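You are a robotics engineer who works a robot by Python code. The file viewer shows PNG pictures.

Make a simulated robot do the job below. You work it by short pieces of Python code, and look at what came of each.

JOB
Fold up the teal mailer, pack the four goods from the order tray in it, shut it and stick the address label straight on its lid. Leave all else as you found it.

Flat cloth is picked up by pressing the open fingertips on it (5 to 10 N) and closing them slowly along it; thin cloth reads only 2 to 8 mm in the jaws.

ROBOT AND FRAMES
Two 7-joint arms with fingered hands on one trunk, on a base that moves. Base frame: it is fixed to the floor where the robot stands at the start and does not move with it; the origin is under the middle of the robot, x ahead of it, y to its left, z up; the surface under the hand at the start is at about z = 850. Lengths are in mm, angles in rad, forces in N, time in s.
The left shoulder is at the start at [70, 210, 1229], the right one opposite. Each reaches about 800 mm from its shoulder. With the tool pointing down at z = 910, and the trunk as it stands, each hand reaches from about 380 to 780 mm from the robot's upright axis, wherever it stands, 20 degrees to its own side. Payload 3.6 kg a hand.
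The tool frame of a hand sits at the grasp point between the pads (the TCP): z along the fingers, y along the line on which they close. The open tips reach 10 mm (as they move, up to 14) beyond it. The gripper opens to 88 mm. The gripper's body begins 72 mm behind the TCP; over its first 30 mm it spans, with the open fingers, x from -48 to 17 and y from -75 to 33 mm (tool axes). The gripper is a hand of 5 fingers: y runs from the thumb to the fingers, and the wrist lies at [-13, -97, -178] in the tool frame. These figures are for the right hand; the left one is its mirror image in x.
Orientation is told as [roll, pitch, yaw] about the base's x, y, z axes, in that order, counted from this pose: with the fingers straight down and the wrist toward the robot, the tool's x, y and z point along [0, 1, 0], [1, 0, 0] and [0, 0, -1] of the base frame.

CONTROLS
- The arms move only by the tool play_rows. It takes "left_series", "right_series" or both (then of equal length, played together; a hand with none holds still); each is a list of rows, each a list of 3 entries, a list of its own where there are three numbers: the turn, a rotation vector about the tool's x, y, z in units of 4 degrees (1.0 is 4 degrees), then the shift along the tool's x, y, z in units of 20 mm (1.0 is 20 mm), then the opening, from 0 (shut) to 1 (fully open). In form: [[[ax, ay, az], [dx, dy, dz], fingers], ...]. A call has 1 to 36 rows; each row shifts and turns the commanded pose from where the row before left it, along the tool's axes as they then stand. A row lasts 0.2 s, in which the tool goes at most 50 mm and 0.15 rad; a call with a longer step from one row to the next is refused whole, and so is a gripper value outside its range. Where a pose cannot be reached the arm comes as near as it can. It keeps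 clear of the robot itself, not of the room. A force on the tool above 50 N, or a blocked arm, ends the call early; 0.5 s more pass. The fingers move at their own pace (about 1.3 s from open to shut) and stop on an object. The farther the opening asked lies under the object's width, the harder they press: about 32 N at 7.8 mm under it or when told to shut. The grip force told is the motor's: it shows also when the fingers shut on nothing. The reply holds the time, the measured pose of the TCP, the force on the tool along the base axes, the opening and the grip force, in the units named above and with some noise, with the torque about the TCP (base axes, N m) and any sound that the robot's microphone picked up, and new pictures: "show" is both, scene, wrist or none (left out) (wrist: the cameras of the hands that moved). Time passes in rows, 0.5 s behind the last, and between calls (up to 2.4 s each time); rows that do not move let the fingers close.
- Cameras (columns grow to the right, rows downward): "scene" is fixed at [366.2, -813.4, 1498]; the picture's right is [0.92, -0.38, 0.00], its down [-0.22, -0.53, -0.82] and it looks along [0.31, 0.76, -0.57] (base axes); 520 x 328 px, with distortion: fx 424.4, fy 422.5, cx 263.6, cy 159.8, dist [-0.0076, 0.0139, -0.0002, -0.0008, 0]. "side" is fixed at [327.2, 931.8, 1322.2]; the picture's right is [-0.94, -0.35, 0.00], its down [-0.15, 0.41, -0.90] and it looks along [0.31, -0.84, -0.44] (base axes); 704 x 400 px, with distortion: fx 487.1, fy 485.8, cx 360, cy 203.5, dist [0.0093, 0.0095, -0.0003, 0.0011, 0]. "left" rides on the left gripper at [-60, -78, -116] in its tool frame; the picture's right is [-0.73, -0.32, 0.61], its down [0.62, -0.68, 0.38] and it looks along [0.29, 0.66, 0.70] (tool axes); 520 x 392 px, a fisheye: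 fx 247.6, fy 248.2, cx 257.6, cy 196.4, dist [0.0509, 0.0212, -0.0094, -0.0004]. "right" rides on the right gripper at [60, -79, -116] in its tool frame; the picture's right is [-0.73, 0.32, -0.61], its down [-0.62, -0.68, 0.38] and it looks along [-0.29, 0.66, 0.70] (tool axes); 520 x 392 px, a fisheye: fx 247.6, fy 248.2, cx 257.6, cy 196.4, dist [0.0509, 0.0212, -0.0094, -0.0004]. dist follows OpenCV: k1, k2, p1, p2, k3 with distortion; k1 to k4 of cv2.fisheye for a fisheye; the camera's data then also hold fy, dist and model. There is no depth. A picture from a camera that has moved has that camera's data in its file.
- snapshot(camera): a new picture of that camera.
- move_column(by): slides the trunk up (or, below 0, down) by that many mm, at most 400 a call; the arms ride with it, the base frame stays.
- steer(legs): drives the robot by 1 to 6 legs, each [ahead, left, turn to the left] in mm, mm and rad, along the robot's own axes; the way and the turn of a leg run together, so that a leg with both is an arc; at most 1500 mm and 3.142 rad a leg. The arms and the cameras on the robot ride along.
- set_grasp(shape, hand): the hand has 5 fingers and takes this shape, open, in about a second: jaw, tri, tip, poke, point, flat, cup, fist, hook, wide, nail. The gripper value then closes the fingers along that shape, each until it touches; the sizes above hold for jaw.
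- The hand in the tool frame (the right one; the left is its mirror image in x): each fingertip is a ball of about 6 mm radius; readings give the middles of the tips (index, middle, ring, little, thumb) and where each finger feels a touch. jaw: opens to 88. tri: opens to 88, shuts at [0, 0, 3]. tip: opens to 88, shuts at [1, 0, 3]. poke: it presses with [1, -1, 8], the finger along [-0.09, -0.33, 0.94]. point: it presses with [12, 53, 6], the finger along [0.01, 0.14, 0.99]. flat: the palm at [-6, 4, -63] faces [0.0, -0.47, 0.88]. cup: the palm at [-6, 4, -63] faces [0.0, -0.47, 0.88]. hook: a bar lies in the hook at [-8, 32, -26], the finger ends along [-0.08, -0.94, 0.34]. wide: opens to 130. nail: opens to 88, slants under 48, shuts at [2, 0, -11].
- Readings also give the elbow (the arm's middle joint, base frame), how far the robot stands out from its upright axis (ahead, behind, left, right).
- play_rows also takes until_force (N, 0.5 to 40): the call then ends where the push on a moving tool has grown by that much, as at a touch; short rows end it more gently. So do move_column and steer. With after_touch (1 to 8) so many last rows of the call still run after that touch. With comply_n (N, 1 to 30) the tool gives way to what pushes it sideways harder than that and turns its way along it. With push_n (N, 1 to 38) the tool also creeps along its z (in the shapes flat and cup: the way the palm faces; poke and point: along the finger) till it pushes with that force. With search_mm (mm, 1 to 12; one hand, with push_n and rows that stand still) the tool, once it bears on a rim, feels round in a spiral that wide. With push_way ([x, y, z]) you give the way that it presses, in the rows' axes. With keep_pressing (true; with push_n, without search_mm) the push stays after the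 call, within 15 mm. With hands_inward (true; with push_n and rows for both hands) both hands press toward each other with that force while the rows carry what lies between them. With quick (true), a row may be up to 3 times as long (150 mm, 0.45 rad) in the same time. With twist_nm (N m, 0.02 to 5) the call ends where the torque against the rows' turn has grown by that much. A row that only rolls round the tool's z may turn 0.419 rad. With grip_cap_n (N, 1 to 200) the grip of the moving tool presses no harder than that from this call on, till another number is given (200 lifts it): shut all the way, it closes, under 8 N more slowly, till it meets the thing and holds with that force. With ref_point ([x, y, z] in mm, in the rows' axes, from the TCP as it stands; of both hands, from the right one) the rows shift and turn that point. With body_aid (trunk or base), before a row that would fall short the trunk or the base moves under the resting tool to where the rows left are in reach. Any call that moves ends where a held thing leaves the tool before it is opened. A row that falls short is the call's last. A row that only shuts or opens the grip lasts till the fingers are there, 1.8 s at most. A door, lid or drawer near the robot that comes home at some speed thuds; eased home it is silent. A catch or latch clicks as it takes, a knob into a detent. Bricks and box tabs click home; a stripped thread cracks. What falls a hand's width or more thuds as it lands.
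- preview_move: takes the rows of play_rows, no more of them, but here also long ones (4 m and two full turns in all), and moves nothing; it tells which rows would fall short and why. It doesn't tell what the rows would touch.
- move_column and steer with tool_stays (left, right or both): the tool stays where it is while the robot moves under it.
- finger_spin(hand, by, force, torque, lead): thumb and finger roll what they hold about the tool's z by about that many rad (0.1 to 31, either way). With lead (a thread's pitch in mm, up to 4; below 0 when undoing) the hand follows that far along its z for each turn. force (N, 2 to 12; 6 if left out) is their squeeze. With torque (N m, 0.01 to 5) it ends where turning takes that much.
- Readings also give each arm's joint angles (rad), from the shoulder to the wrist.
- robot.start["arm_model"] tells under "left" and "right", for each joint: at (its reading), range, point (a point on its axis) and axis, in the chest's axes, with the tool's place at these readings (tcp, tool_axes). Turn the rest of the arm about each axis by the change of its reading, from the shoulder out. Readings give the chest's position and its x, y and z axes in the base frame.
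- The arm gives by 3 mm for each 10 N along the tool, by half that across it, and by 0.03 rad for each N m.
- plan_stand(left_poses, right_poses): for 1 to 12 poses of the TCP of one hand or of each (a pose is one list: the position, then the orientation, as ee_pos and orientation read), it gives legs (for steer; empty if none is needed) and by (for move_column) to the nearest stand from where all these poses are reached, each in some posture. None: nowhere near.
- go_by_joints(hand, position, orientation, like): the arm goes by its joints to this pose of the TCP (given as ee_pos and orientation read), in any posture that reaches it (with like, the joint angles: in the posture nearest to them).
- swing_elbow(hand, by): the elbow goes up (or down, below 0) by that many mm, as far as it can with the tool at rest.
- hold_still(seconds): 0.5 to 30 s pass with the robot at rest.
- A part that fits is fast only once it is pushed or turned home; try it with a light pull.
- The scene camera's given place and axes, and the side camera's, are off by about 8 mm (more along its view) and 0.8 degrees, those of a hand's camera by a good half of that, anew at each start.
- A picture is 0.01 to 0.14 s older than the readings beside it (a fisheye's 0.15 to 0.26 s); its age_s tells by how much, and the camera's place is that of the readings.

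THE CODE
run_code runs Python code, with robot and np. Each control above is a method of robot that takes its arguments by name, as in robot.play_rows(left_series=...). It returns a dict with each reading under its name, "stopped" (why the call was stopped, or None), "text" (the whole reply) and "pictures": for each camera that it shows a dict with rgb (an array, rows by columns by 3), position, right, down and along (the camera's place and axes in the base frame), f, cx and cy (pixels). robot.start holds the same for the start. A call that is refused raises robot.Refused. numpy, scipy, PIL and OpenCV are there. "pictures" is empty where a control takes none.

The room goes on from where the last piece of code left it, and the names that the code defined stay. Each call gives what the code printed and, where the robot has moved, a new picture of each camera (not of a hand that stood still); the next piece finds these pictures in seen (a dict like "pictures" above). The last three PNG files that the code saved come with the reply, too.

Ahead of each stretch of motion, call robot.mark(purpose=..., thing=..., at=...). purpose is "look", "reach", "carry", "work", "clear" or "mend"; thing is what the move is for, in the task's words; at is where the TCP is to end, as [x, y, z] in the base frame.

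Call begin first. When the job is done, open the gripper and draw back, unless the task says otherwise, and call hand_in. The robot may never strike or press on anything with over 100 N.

Request:
begin()

```text
The code runs in /workdir/runs/start0.
time_s: 0.0
left_ee_pos: [441.9, 327.6, 1141.4]
left_orientation: [0.0, 0.001, -0.002]
left_force: [-0.3, -0.6, -0.6]
left_ft_torque: [-0.01, 0.0, 0.02]
left_grip_width: 87.5
left_grasp_force: 0.1
left_shape: jaw
left_fingertips: [[-5.4, 48.7, 2.2], [8.8, 49.5, 3.0], [23.0, 50.1, 0.5], [36.3, 47.4, -16.3], [-0.7, -50.3, 1.1]]
left_joint angles: [1.133, 1.464, -0.771, 2.236, 1.318, -1.408, 0.747]
left_elbow: [126.2, 512.4, 1225.4]
right_ee_pos: [540.6, -178.4, 1116.7]
right_orientation: [0.0, 0.002, 0.001]
right_force: [0.2, -0.3, -0.6]
right_ft_torque: [0.01, 0.0, 0.02]
right_grip_width: 87.8
right_grasp_force: 0.0
right_shape: jaw
right_fingertips: [[4.6, 48.5, 1.9], [-8.7, 49.2, 3.8], [-22.6, 50.3, 0.1], [-36.1, 48.2, -15.6], [-0.4, -49.9, 1.6]]
right_joint angles: [1.649, 0.904, -1.45, 1.983, 1.117, -1.412, 1.094]
right_elbow: [279.1, -432.8, 1249.7]
trunk travel left (down, up): [-765.0, 175.0]
robot x, y, heading: [-0.7, 3.3, -0.0]
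stands out: [604.0, 267.0, 583.0, 499.0]
chest position: [3.2, -0.2, 1228.4]
chest axes: [[1.0, 0.0, -0.0023], [0.0, 1.0, -0.0005], [0.0023, 0.0005, 1.0]]
at 0 s; pictures: scene, right, left, side
```

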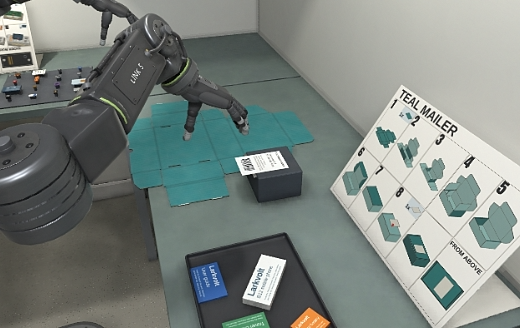

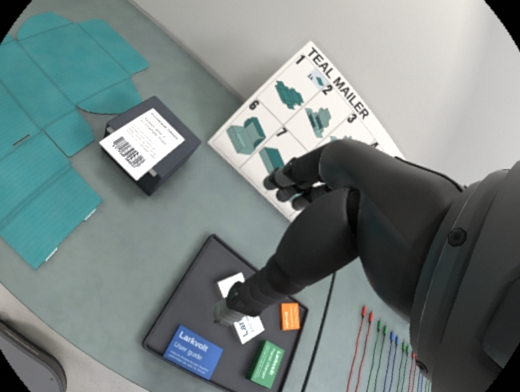

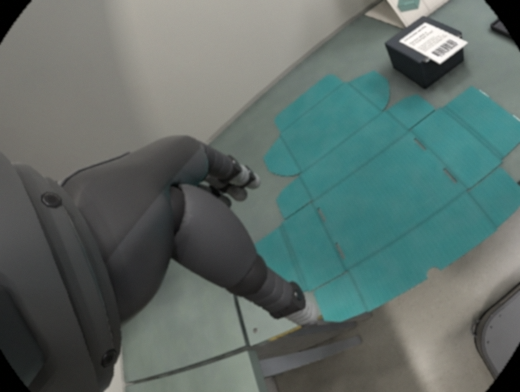

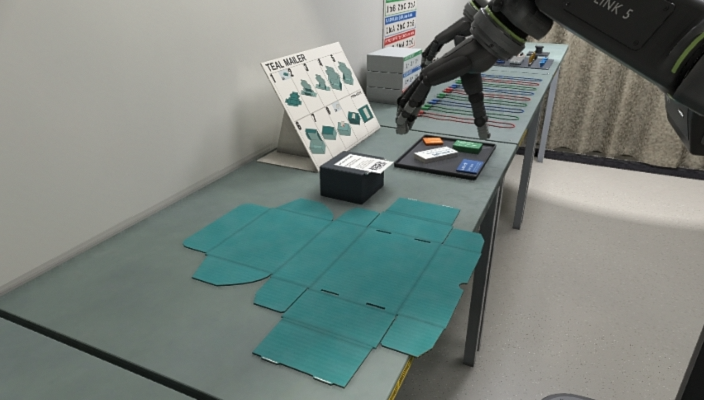

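```python
import cv2, json
from PIL import Image
print(robot.start.keys())
for k,v in robot.start.items():
    if k not in('pictures','text'): print(k, v)
for k,p in robot.start['pictures'].items():
    print(k, {a:(b if a!='rgb' else b.shape) for a,b in p.items()})
def save(name, im, s=1, crop=None):
    if crop: im=im[crop[1]:crop[3],crop[0]:crop[2]]
    im=cv2.resize(im,None,fx=s,fy=s,interpolation=cv2.INTER_CUBIC)
    Image.fromarray(im).save(name)
P0=robot.start['pictures']
save('a.png',P0['scene']['rgb'],5,(320,75,520,328))
save('b.png',P0['side']['rgb'],3,(160,130,520,400))
save('c.png',P0['left']['rgb'],4,(240,0,520,340))
print([m for m in dir(robot) if not m.startswith('_')])
```

```text
dict_keys(['stopped', 'text', 'time_s', 'left_ee_pos', 'left_orientation', 'left_force', 'left_ft_torque', 'left_grip_width', 'left_grasp_force', 'left_shape', 'left_fingertips', 'left_joint angles', 'left_elbow', 'right_ee_pos', 'right_orientation', 'right_force', 'right_ft_torque', 'right_grip_width', 'right_grasp_force', 'right_shape', 'right_fingertips', 'right_joint angles', 'right_elbow', 'trunk travel left (down, up)', 'robot x, y, heading', 'stands out', 'chest position', 'chest axes', 'pictures', 'arm_model'])
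stopped None
time_s 0.0
left_ee_pos [441.9, 327.6, 1141.4]
left_orientation [0.0, 0.001, -0.002]
left_force [-0.3, -0.6, -0.6]
left_ft_torque [-0.01, 0.0, 0.02]
left_grip_width 87.5
left_grasp_force 0.1
left_shape jaw
left_fingertips [[-5.4, 48.7, 2.2], [8.8, 49.5, 3.0], [23.0, 50.1, 0.5], [36.3, 47.4, -16.3], [-0.7, -50.3, 1.1]]
left_joint angles [1.133, 1.464, -0.771, 2.236, 1.318, -1.408, 0.747]
left_elbow [126.2, 512.4, 1225.4]
right_ee_pos [540.6, -178.4, 1116.7]
right_orientation [0.0, 0.002, 0.001]
right_force [0.2, -0.3, -0.6]
right_ft_torque [0.01, 0.0, 0.02]
right_grip_width 87.8
right_grasp_force 0.0
right_shape jaw
right_fingertips [[4.6, 48.5, 1.9], [-8.7, 49.2, 3.8], [-22.6, 50.3, 0.1], [-36.1, 48.2, -15.6], [-0.4, -49.9, 1.6]]
right_joint angles [1.649, 0.904, -1.45, 1.983, 1.117, -1.412, 1.094]
right_elbow [279.1, -432.8, 1249.7]
trunk travel left (down, up) [-765.0, 175.0]
robot x, y, heading [-0.7, 3.3, -0.0]
stands out [604.0, 267.0, 583.0, 499.0]
chest position [3.2, -0.2, 1228.4]
chest axes [[1.0, 0.0, -0.0023], [0.0, 1.0, -0.0005], [0.0023, 0.0005, 1.0]]
arm_model {'left': {'at': [1.13202, 1.46451, -0.77161, 2.23559, 1.31807, -1.40831, 0.74718], 'range': [[-1.15192, 2.96706], [-0.40143, 2.56563], [-2.56563, 2.56563], [0.03491, 2.51327], [-2.86234, 2.86234], [-1.41372, 1.41372], [-3.00197, 3.00197]], 'point': [[67.1, 141.7, 0.4], [67.1, 209.7, 0.4], [76.0, 301.2, -3.7], [123.7, 512.5, -2.8], [205.4, 471.4, 31.3], [338.9, 338.3, 92.2], [372.1, 338.4, 48.4]], 'axis': [[0.0, -1.0, -0.0005], [0.4228, -0.0005, 0.9062], [-0.0961, -0.9944, 0.0443], [0.3511, -0.0756, -0.9333], [-0.6737, 0.6718, -0.3078], [-0.5418, -0.7324, -0.4124], [-0.6049, -0.0009, 0.7963]], 'slides': [False, False, False, False, False, False, False], 'tcp': [436.4, 326.0, -85.3], 'tool_axes':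 [[0.001, 1.0, 0.0018], [1.0, -0.001, 0.0038], [0.0038, 0.0018, -1.0]]}, 'right': {'at': [1.65003, 0.90408, -1.45054, 1.98304, 1.11753, -1.41232, 1.09485], 'range': [[-1.15192, 2.96706], [-0.40143, 2.56563], [-2.56563, 2.56563], [0.03491, 2.51327], [-2.86234, 2.86234], [-1.41372, 1.41372], [-3.00197, 3.00197]], 'point': [[67.1, -143.0, 0.2], [67.1, -210.9, 0.2], [123.8, -283.2, 4.8], [278.6, -434.1, 20.9], [346.5, -366.2, 38.1], [436.9, -192.4, 67.5], [470.2, -192.4, 23.7]], 'axis': [[0.0, -1.0, -0.0005], [0.0815, 0.0005, -0.9967], [0.6164, -0.7858, 0.05], [-0.1749, -0.0747, 0.9817], [0.4565, 0.8773, 0.1481], [0.7077, -0.4589, 0.5372], [0.6046, -0.0002, -0.7966]], 'slides': [False, False, False, False, False, False, False], 'tcp': [534.4, -179.9, -110.0], 'tool_axes': [[0.0008, 1.0, 0.0004], [1.0, -0.0008, 0.0034], [0.0034, 0.0004, -1.0]]}}
scene {'position': array([ 366.2, -813.4, 1498. ]), 'right': array([ 0.9246, -0.3808,  0.    ]), 'down': array([-0.2166, -0.5259, -0.8225]), 'along': array([ 0.3132,  0.7605, -0.5687]), 'f': 424.4, 'cx': 263.6, 'cy': 159.8, 'fy': 422.5, 'dist': array([-0.0076,  0.0139, -0.0002, -0.0008,  0.    ]), 'model': 'radial', 'age_s': 0.097, 'rgb': (328, 520, 3)}
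right {'position': array([ 459.8, -118. , 1231.3]), 'right': array([ 0.3218, -0.7265,  0.6073]), 'down': array([-0.683 , -0.6223, -0.3825]), 'along': array([ 0.6558, -0.2916, -0.6964]), 'f': 247.6, 'cx': 257.6, 'cy': 196.4, 'fy': 248.2, 'dist': array([ 0.0509,  0.0212, -0.0094, -0.0004]), 'model': 'fisheye', 'age_s': 0.194, 'rgb': (392, 520, 3)}
left {'position': array([ 364.,  268., 1258.]), 'right': array([-0.3242, -0.7253, -0.6073]), 'down': array([-0.6816,  0.6243, -0.3818]), 'along': array([ 0.6561,  0.2901, -0.6967]), 'f': 247.6, 'cx': 257.6, 'cy': 196.4, 'fy': 248.2, 'dist': array([ 0.0509,  0.0212, -0.0094, -0.0004]), 'model': 'fisheye', 'age_s': 0.195, 'rgb': (392, 520, 3)}
side {'position': array([ 327.2,  931.8, 1322.2]), 'right': array([-0.9369, -0.3495,  0.    ]), 'down': array([-0.1539,  0.4124, -0.8979]), 'along': array([ 0.3138, -0.8413, -0.4402]), 'f': 487.1, 'cx': 360.0, 'cy': 203.5, 'fy': 485.8, 'dist': array([ 0.0093,  0.0095, -0.0003,  0.0011,  0.    ]), 'model': 'radial', 'age_s': 0.108, 'rgb': (400, 704, 3)}
['Refused', 'start']
at 0 s; pictures: a.png, b.png, c.png
```

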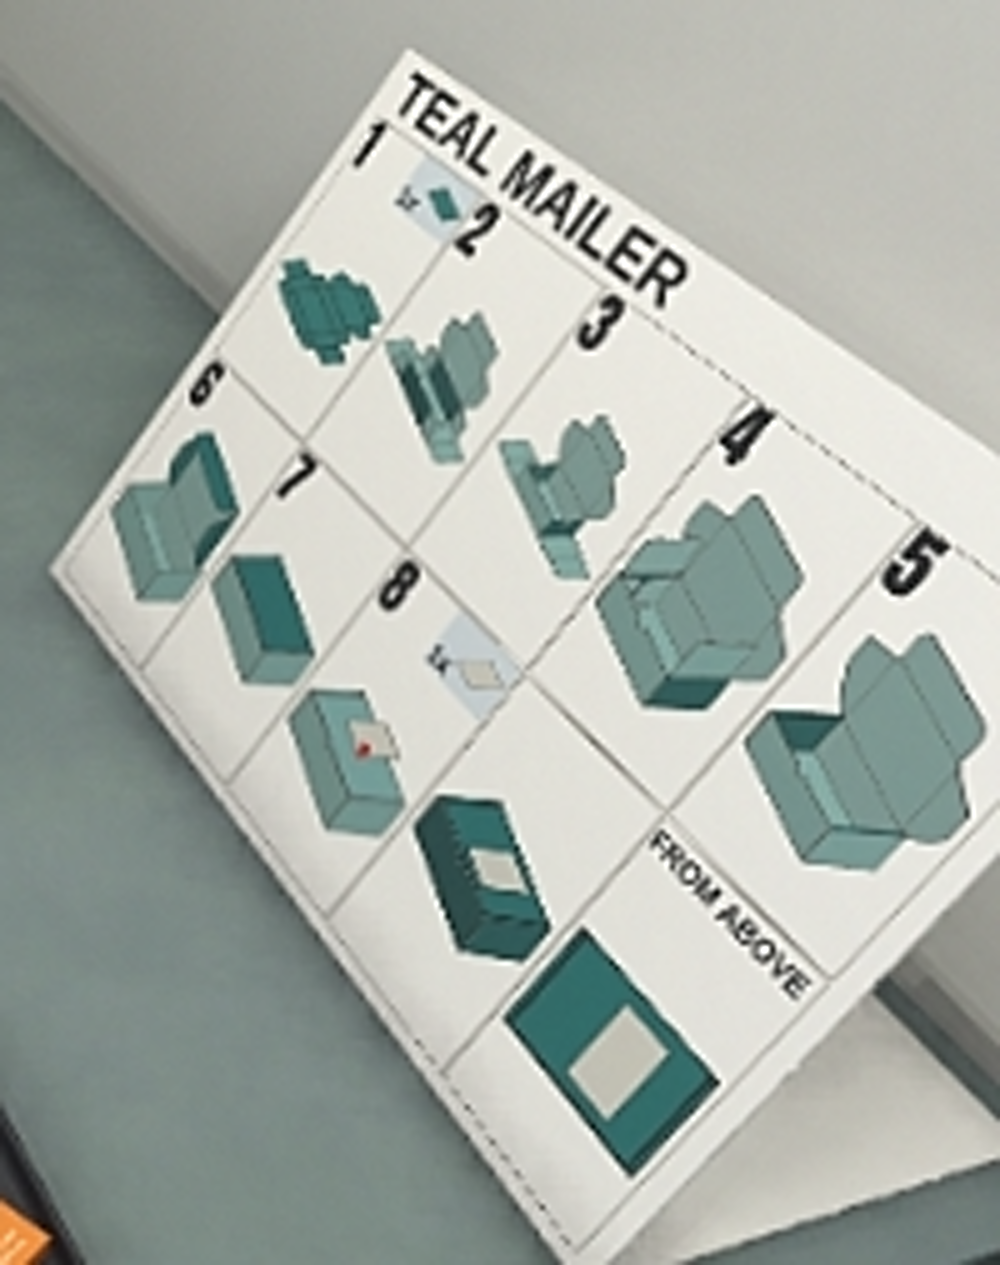

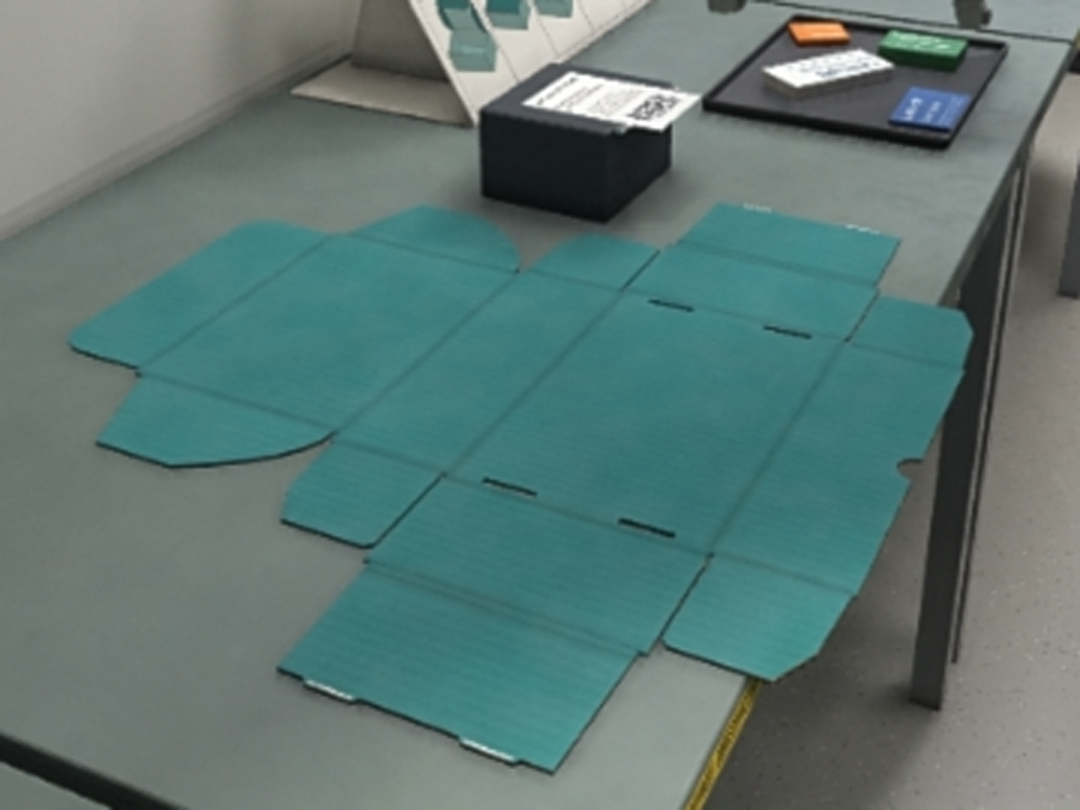

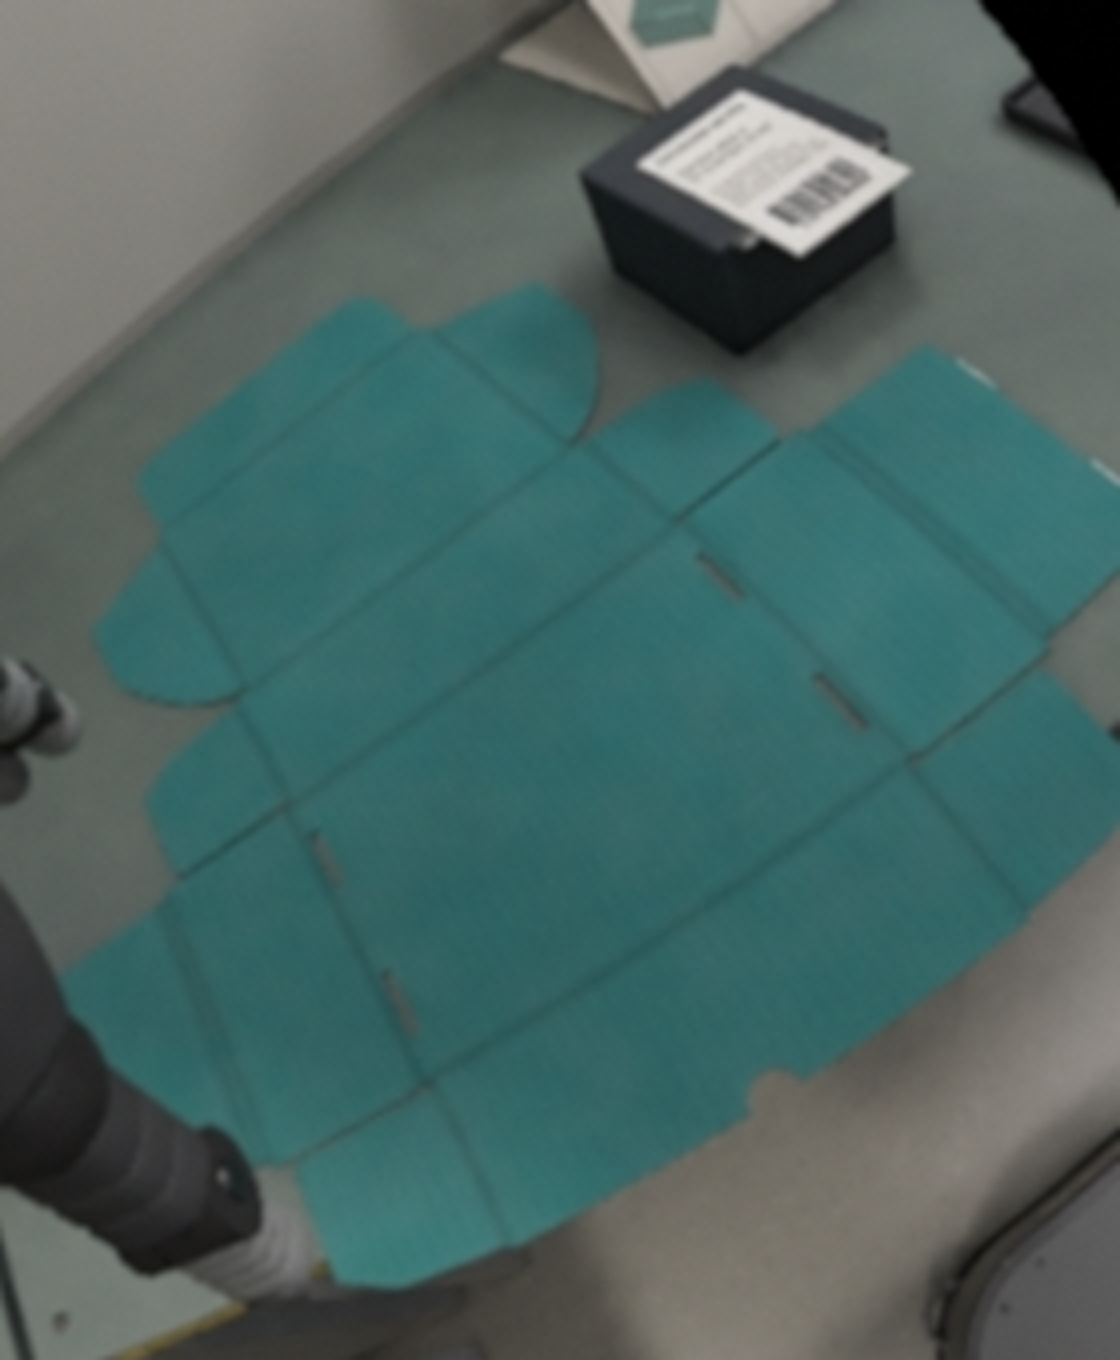

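```python
from scipy.spatial.transform import Rotation as Rot
def proj(p, X):
    X=np.atleast_2d(np.asarray(X,float)); d=X-p['position']
    x=d@p['right']; y=d@p['down']; z=d@p['along']
    k=p['dist']
    if p['model']=='fisheye':
        r=np.hypot(x,y); th=np.arctan2(r,z)
        td=th*(1+k[0]*th**2+k[1]*th**4+k[2]*th**6+k[3]*th**8)
        s=td/np.maximum(r,1e-9); u=x*s; v=y*s
        u=np.where(th>1.5,1e3,u)
    else:
        a=x/z;b=y/z;r2=a*a+b*b
        c=1+k[0]*r2+k[1]*r2**2+k[4]*r2**3
        u=a*c+2*k[2]*a*b+k[3]*(r2+2*a*a); v=b*c+k[2]*(r2+2*b*b)+2*k[3]*a*b
        u=np.where(z<=0,1e3,u)
    return np.stack([p['f']*u+p['cx'],p['fy']*v+p['cy']],-1)
def ray(p,uv):
    uv=np.asarray(uv,float).reshape(-1,1,2)
    K=np.array([[p['f'],0,p['cx']],[0,p['fy'],p['cy']],[0,0,1]])
    if p['model']=='fisheye':
        m=(uv.reshape(-1,2)-[p['cx'],p['cy']])/[p['f'],p['fy']]
        td=np.linalg.norm(m,axis=1); th=td.copy(); k=p['dist']
        for i in range(30): th=td/(1+k[0]*th**2+k[1]*th**4+k[2]*th**6+k[3]*th**8)
        n=m/np.maximum(td,1e-9)[:,None]*np.sin(th)[:,None]; zc=np.cos(th)
    else:
        n=cv2.undistortPoints(uv,K,np.asarray(p['dist'],float)).reshape(-1,2); zc=np.ones(len(n))
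    d=n[:,:1]*p['right']+n[:,1:]*p['down']+zc[:,None]*p['along']
    return d/np.linalg.norm(d,axis=1)[:,None]
def onz(p,uv,z):
    d=ray(p,uv); t=(z-p['position'][2])/d[:,2]
    return p['position']+d*t[:,None]
def tri(obs):
    A=np.zeros((3,3));b=np.zeros(3)
    for p,uv in obs:
        d=ray(p,uv)[0];M=np.eye(3)-np.outer(d,d);A+=M;b+=M@p['position']
    X=np.linalg.solve(A,b)
    return X,[np.round(proj(p,X)[0]-uv,1) for p,uv in obs]
def top(p,z,xr,yr,s=2,grid=50):
    # image: up = +x, left = +y
    xs=np.arange(xr[1],xr[0],-1/s); ys=np.arange(yr[1],yr[0],-1/s)
    XX,YY=np.meshgrid(xs,ys,indexing='ij')
    uv=proj(p,np.stack([XX.ravel(),YY.ravel(),np.full(XX.size,z)],-1)).astype(np.float32).reshape(*XX.shape,2)
    im=cv2.remap(p['rgb'],uv[...,0],uv[...,1],cv2.INTER_CUBIC).copy()
    if grid:
        for x in range(int(np.ceil(xr[0]/grid))*grid,int(xr[1]),grid):
            r=int((xr[1]-x)*s); cv2.putText(im,str(x),(2,r-2),0,0.45,(255,255,0),1)
            for y in range(int(np.ceil(yr[0]/grid))*grid,int(yr[1]),grid):
                c=int((yr[1]-y)*s); cv2.drawMarker(im,(c,r),(255,255,0),0,6,1)
        for y in range(int(np.ceil(yr[0]/grid))*grid,int(yr[1]),grid):
            c=int((yr[1]-y)*s); cv2.putText(im,str(y),(c+2,12),0,0.45,(255,255,0),1)
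    return im
def snap(cam,n=1):
    ps=[robot.snapshot(camera=cam)['pictures'][cam] for i in range(n)]
    p=dict(ps[-1]); p['rgb']=np.mean([q['rgb'] for q in ps],0).round().astype(np.uint8); return p
S0={c:snap(c,4) for c in ['scene','side','left','right']}
for c in ['side','left','right']:
    Image.fromarray(top(S0[c],852,(350,950),(-150,600),1.8)).save(f't_{c}.png')
```

```text
at 0 s; pictures: t_side.png, t_left.png, t_right.png
```

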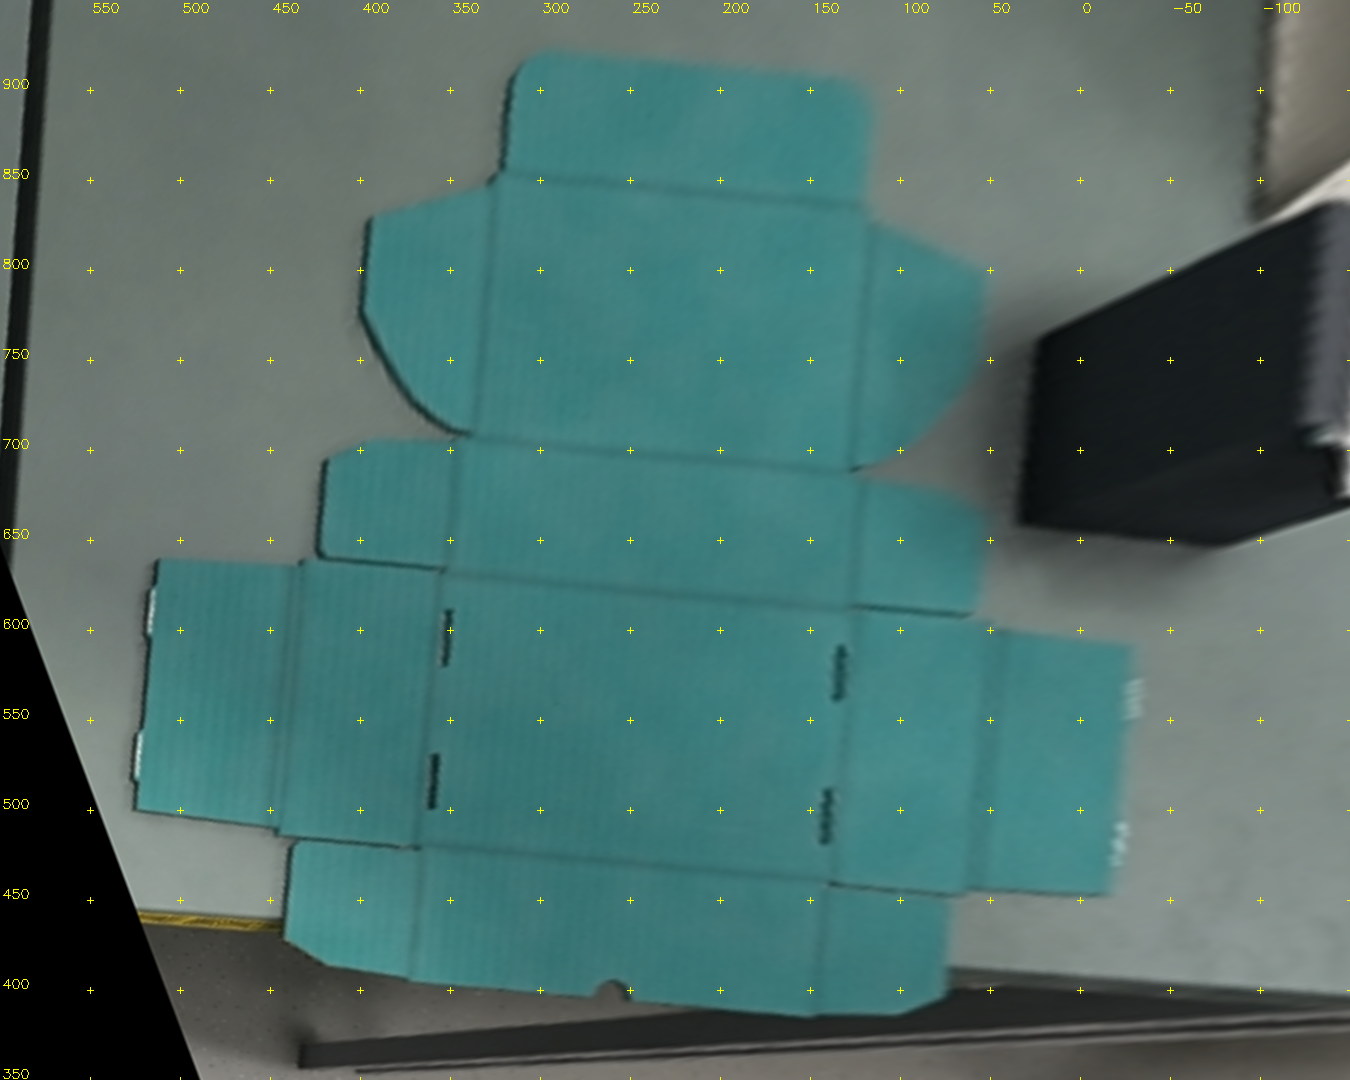

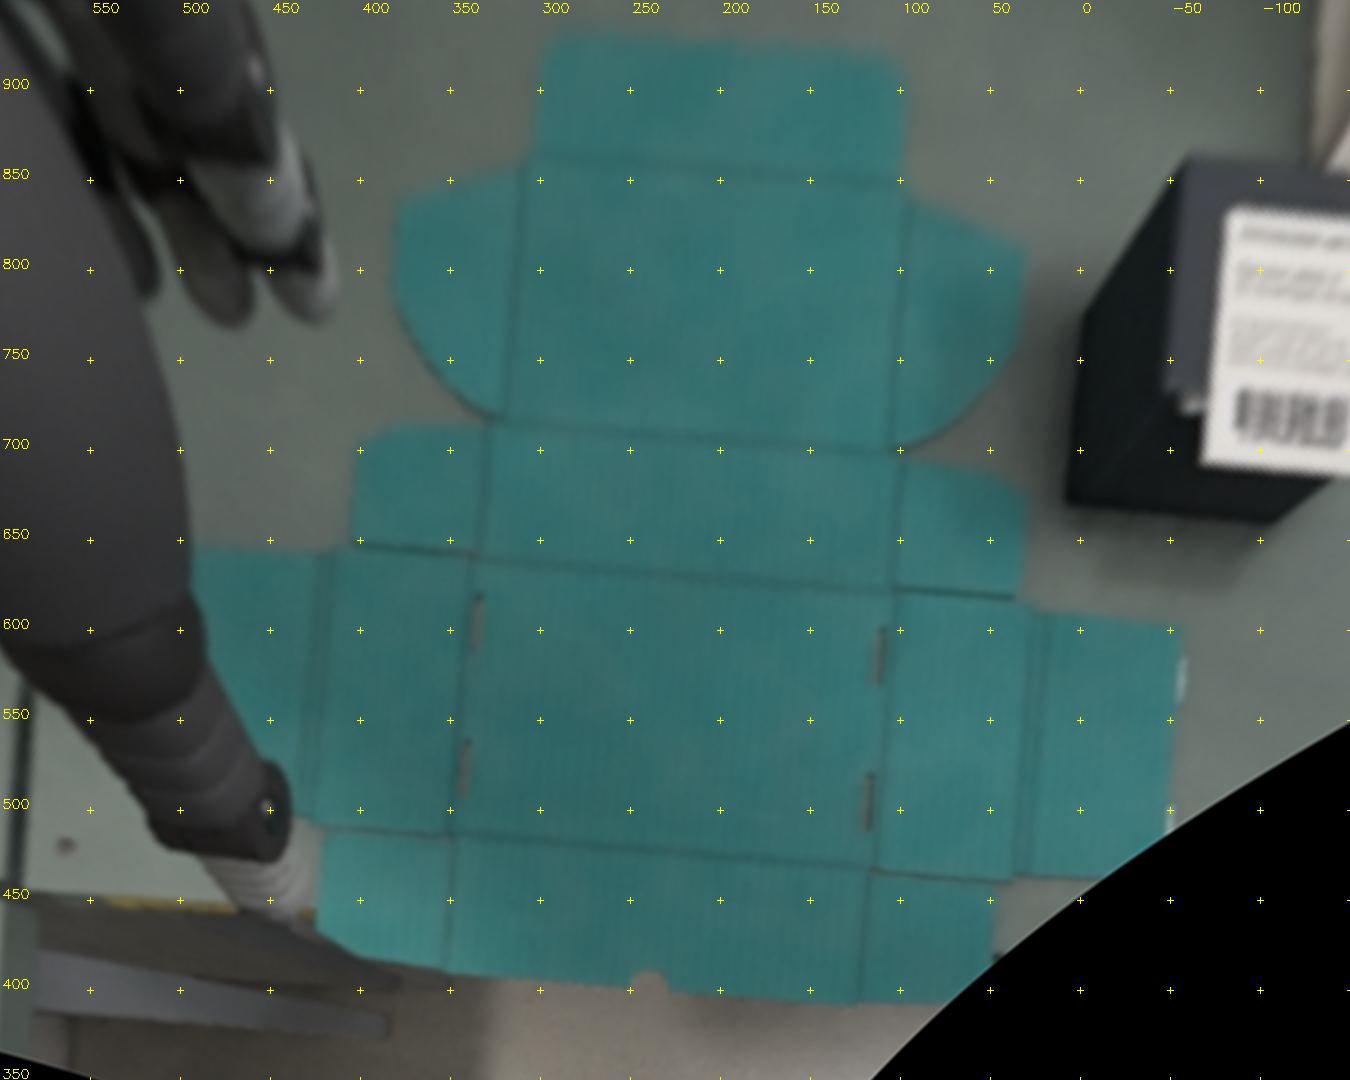

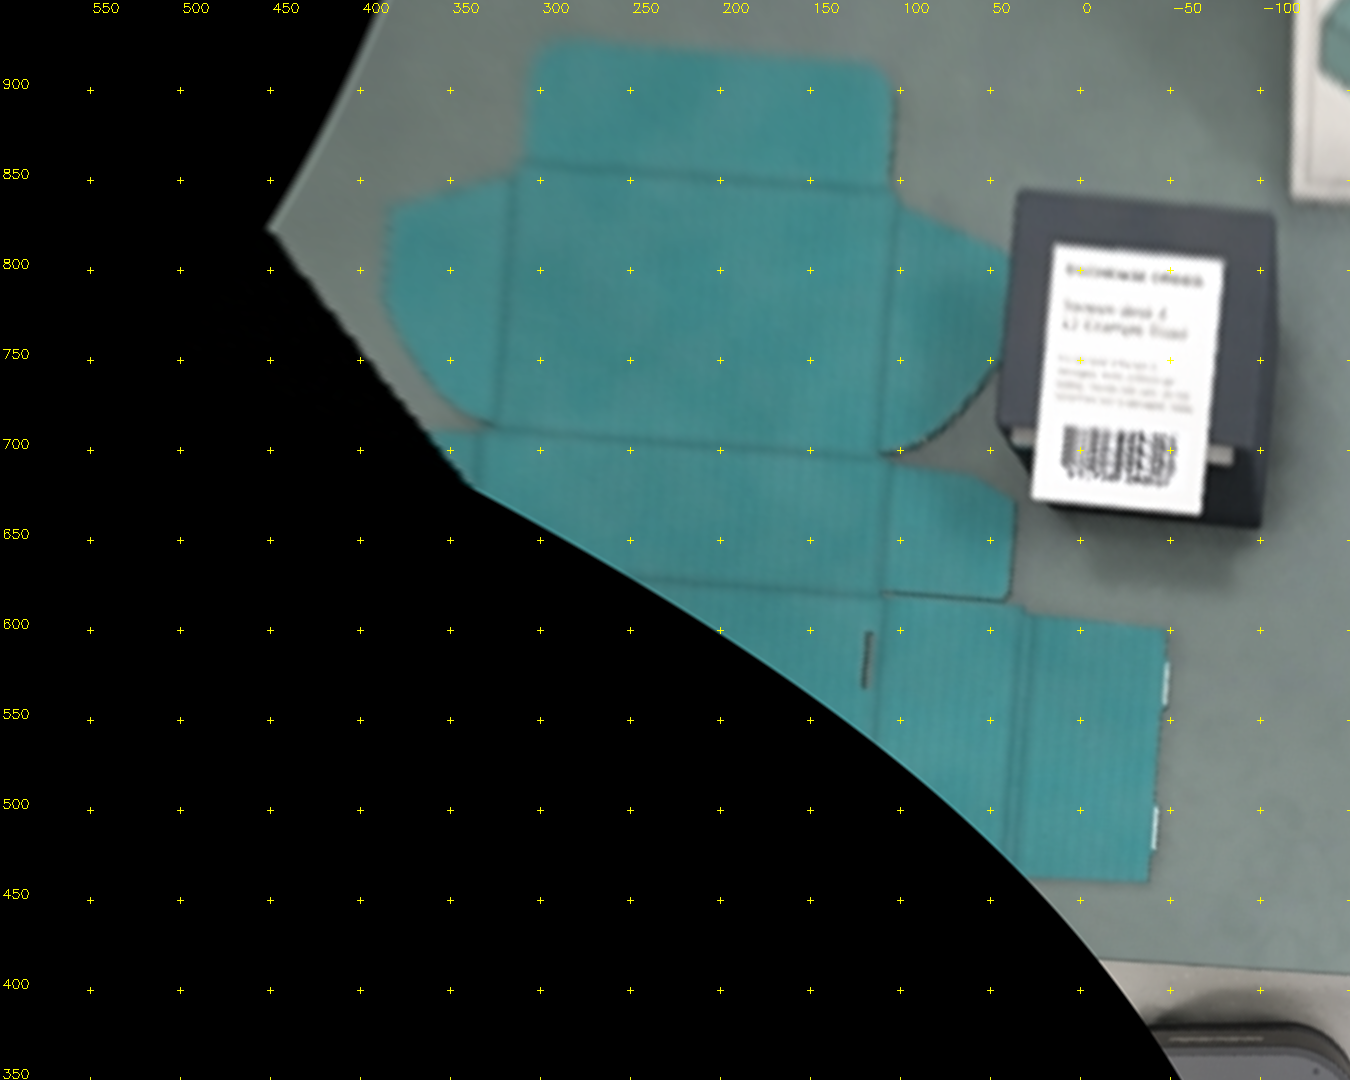

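```python
S0['scene']=snap('scene',10)
src=np.float32([[320+408/5,75+48/5],[320+50/5,75+570/5],[320+575/5,75+1275/5],[560,183]])
im=S0['scene']['rgb']
# card homography from inner grid points
src=np.float32([[320+388/5,75+122/5],[320+75/5,75+575/5],[320+575/5,75+1250/5],[320+828/5,75+985/5]])-0.4
dst=np.float32([[40,140],[40,840],[1440,840],[1440,490]])
H=cv2.getPerspectiveTransform(src,dst)
Image.fromarray(cv2.warpPerspective(im,H,(1500,900),flags=cv2.INTER_LANCZOS4)).save('a.png')
Image.fromarray(top(S0['scene'],860,(350,800),(-600,-50),2.2)).save('b.png')
Image.fromarray(top(S0['right'],860,(350,800),(-600,-50),2.2)).save('c.png')
```

```text
at 0 s; pictures: a.png, b.png, c.png
```

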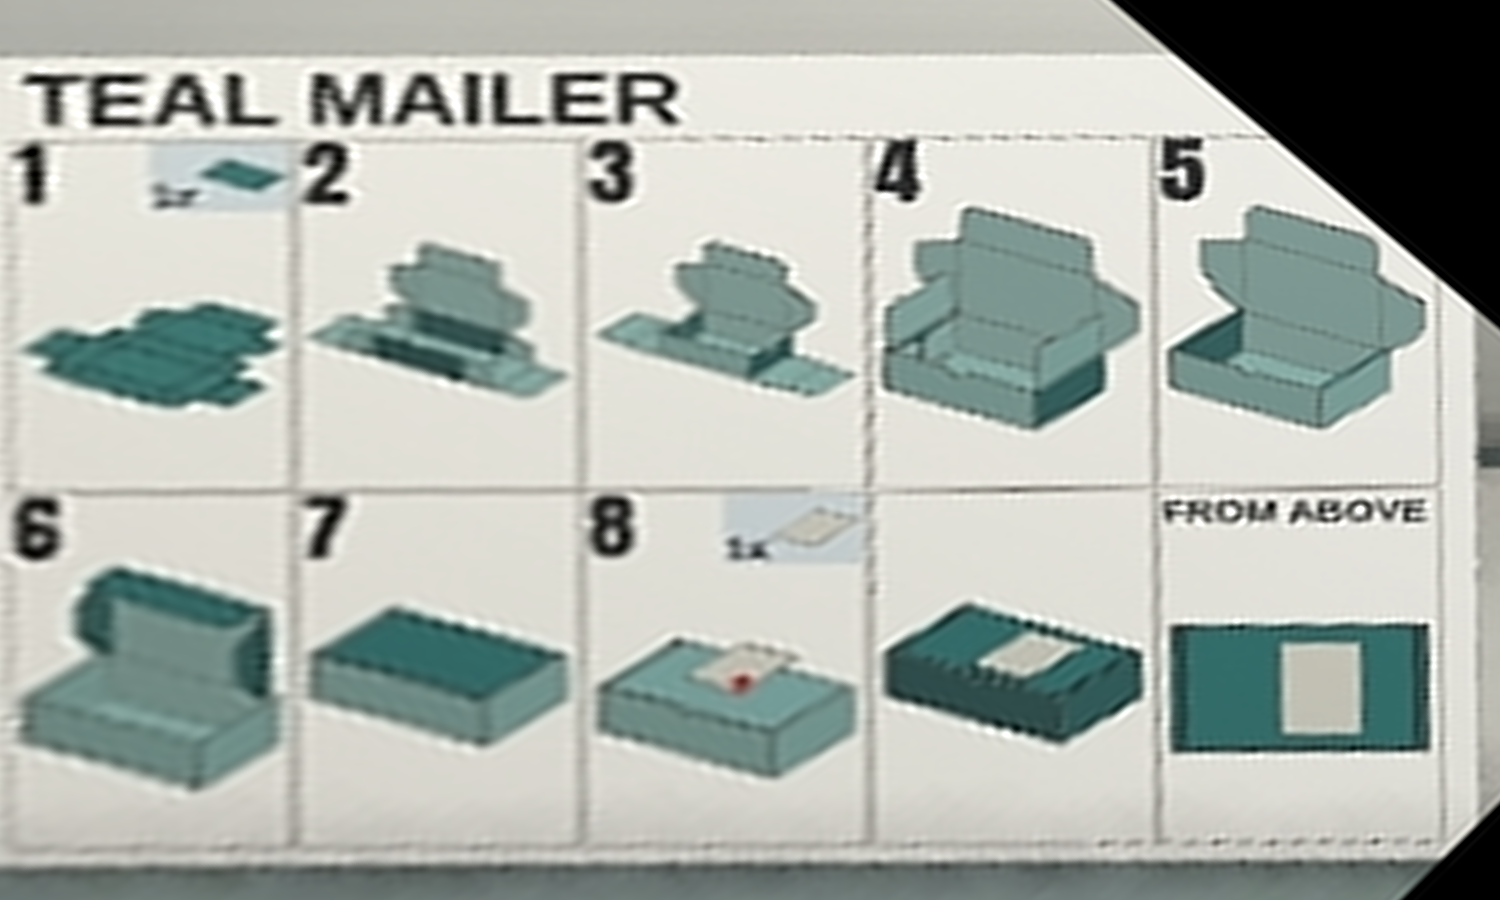

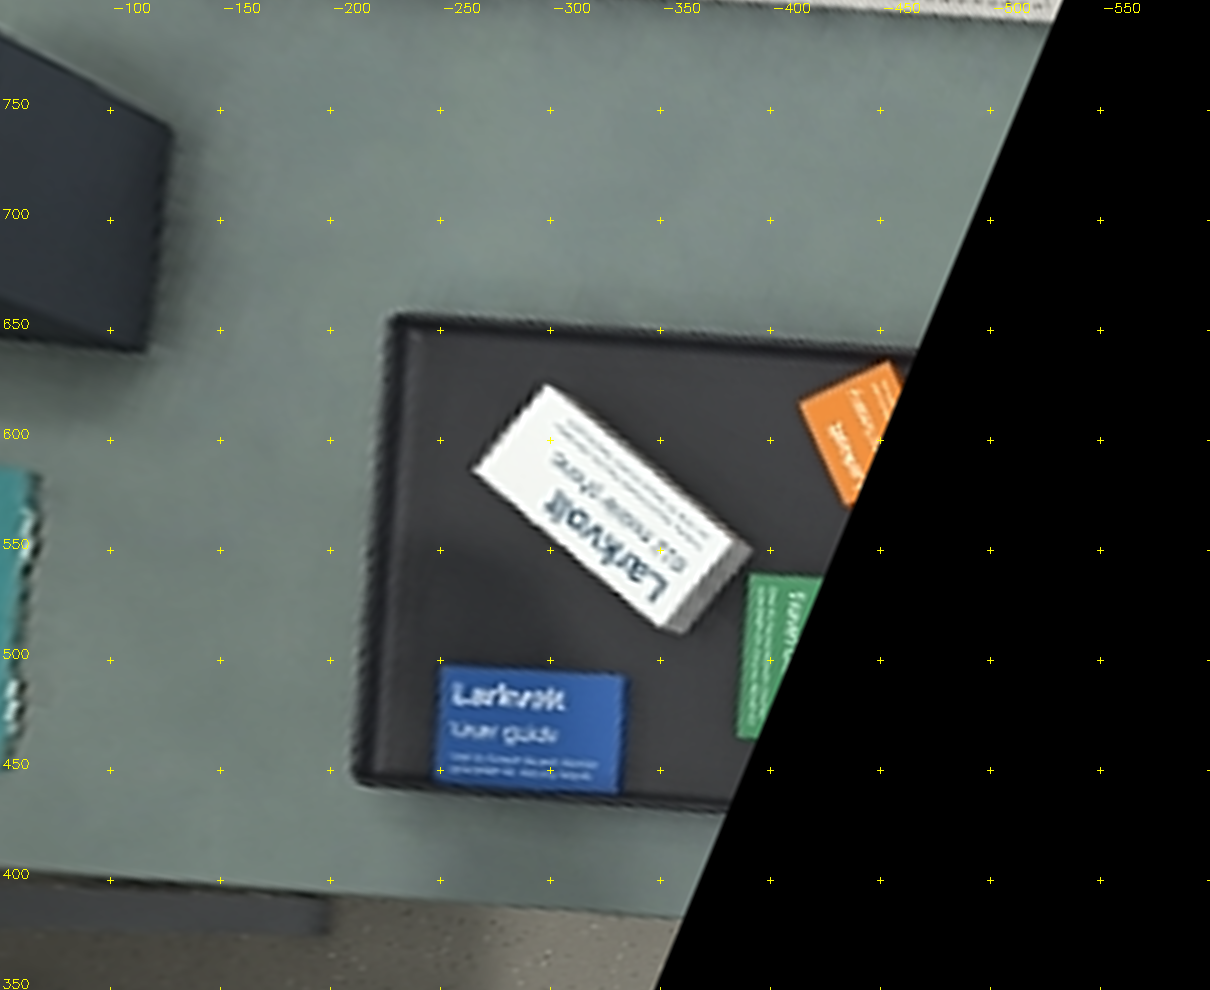

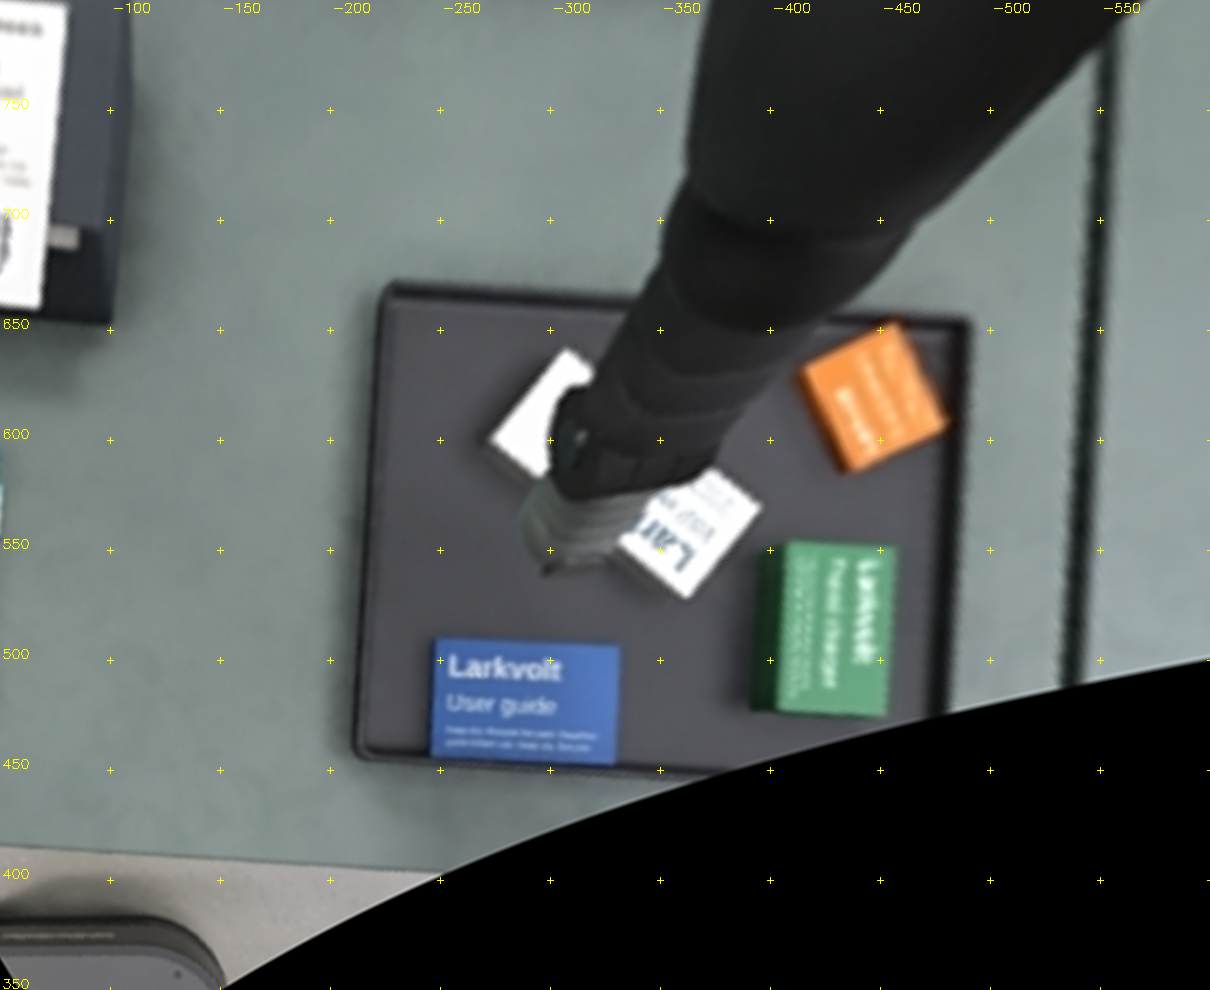

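```python
S0['left']=snap('left',10);S0['right']=snap('right',10);S0['side']=snap('side',10)
def boxview(p,c,yaw,z,ur,vr,s=3,grid=20,gain=1):
    us=np.arange(ur[1],ur[0],-1/s); vs=np.arange(vr[1],vr[0],-1/s)
    U,V=np.meshgrid(us,vs,indexing='ij')
    X=c[0]+U*np.cos(yaw)-V*np.sin(yaw); Y=c[1]+U*np.sin(yaw)+V*np.cos(yaw)
    uv=proj(p,np.stack([X.ravel(),Y.ravel(),np.full(X.size,z)],-1)).astype(np.float32).reshape(*X.shape,2)
    im=cv2.remap(p['rgb'],uv[...,0],uv[...,1],cv2.INTER_CUBIC).copy()
    if gain!=1: im=np.clip((im.astype(float)-np.median(im))*gain+120,0,255).astype(np.uint8)
    if grid:
        for x in range(int(np.ceil(ur[0]/grid))*grid,int(ur[1]),grid):
            r=int(round((ur[1]-x)*s)); cv2.putText(im,str(x),(2,r+4),0,0.4,(255,255,0),1)
            for y in range(int(np.ceil(vr[0]/grid))*grid,int(vr[1]),grid):
                cc=int(round((vr[1]-y)*s)); cv2.circle(im,(cc,r),1,(255,255,0),-1)
        for y in range(int(np.ceil(vr[0]/grid))*grid,int(vr[1]),grid):
            cc=int(round((vr[1]-y)*s)); cv2.putText(im,str(y),(cc-12,12),0,0.4,(255,255,0),1)
    return im
yaw=np.radians(-4.2)
Image.fromarray(boxview(S0['left'],(553,231),yaw,853,(-180,400),(-300,300),2.5,20,2)).save('a.png')
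Image.fromarray(boxview(S0['side'],(545,249),yaw,853,(-180,400),(-300,300),2.5,20,2)).save('b.png')
save('c.png',S0['side']['rgb'],6,(230,270,460,400))
```

```text
at 0 s; pictures: a.png, b.png, c.png
```

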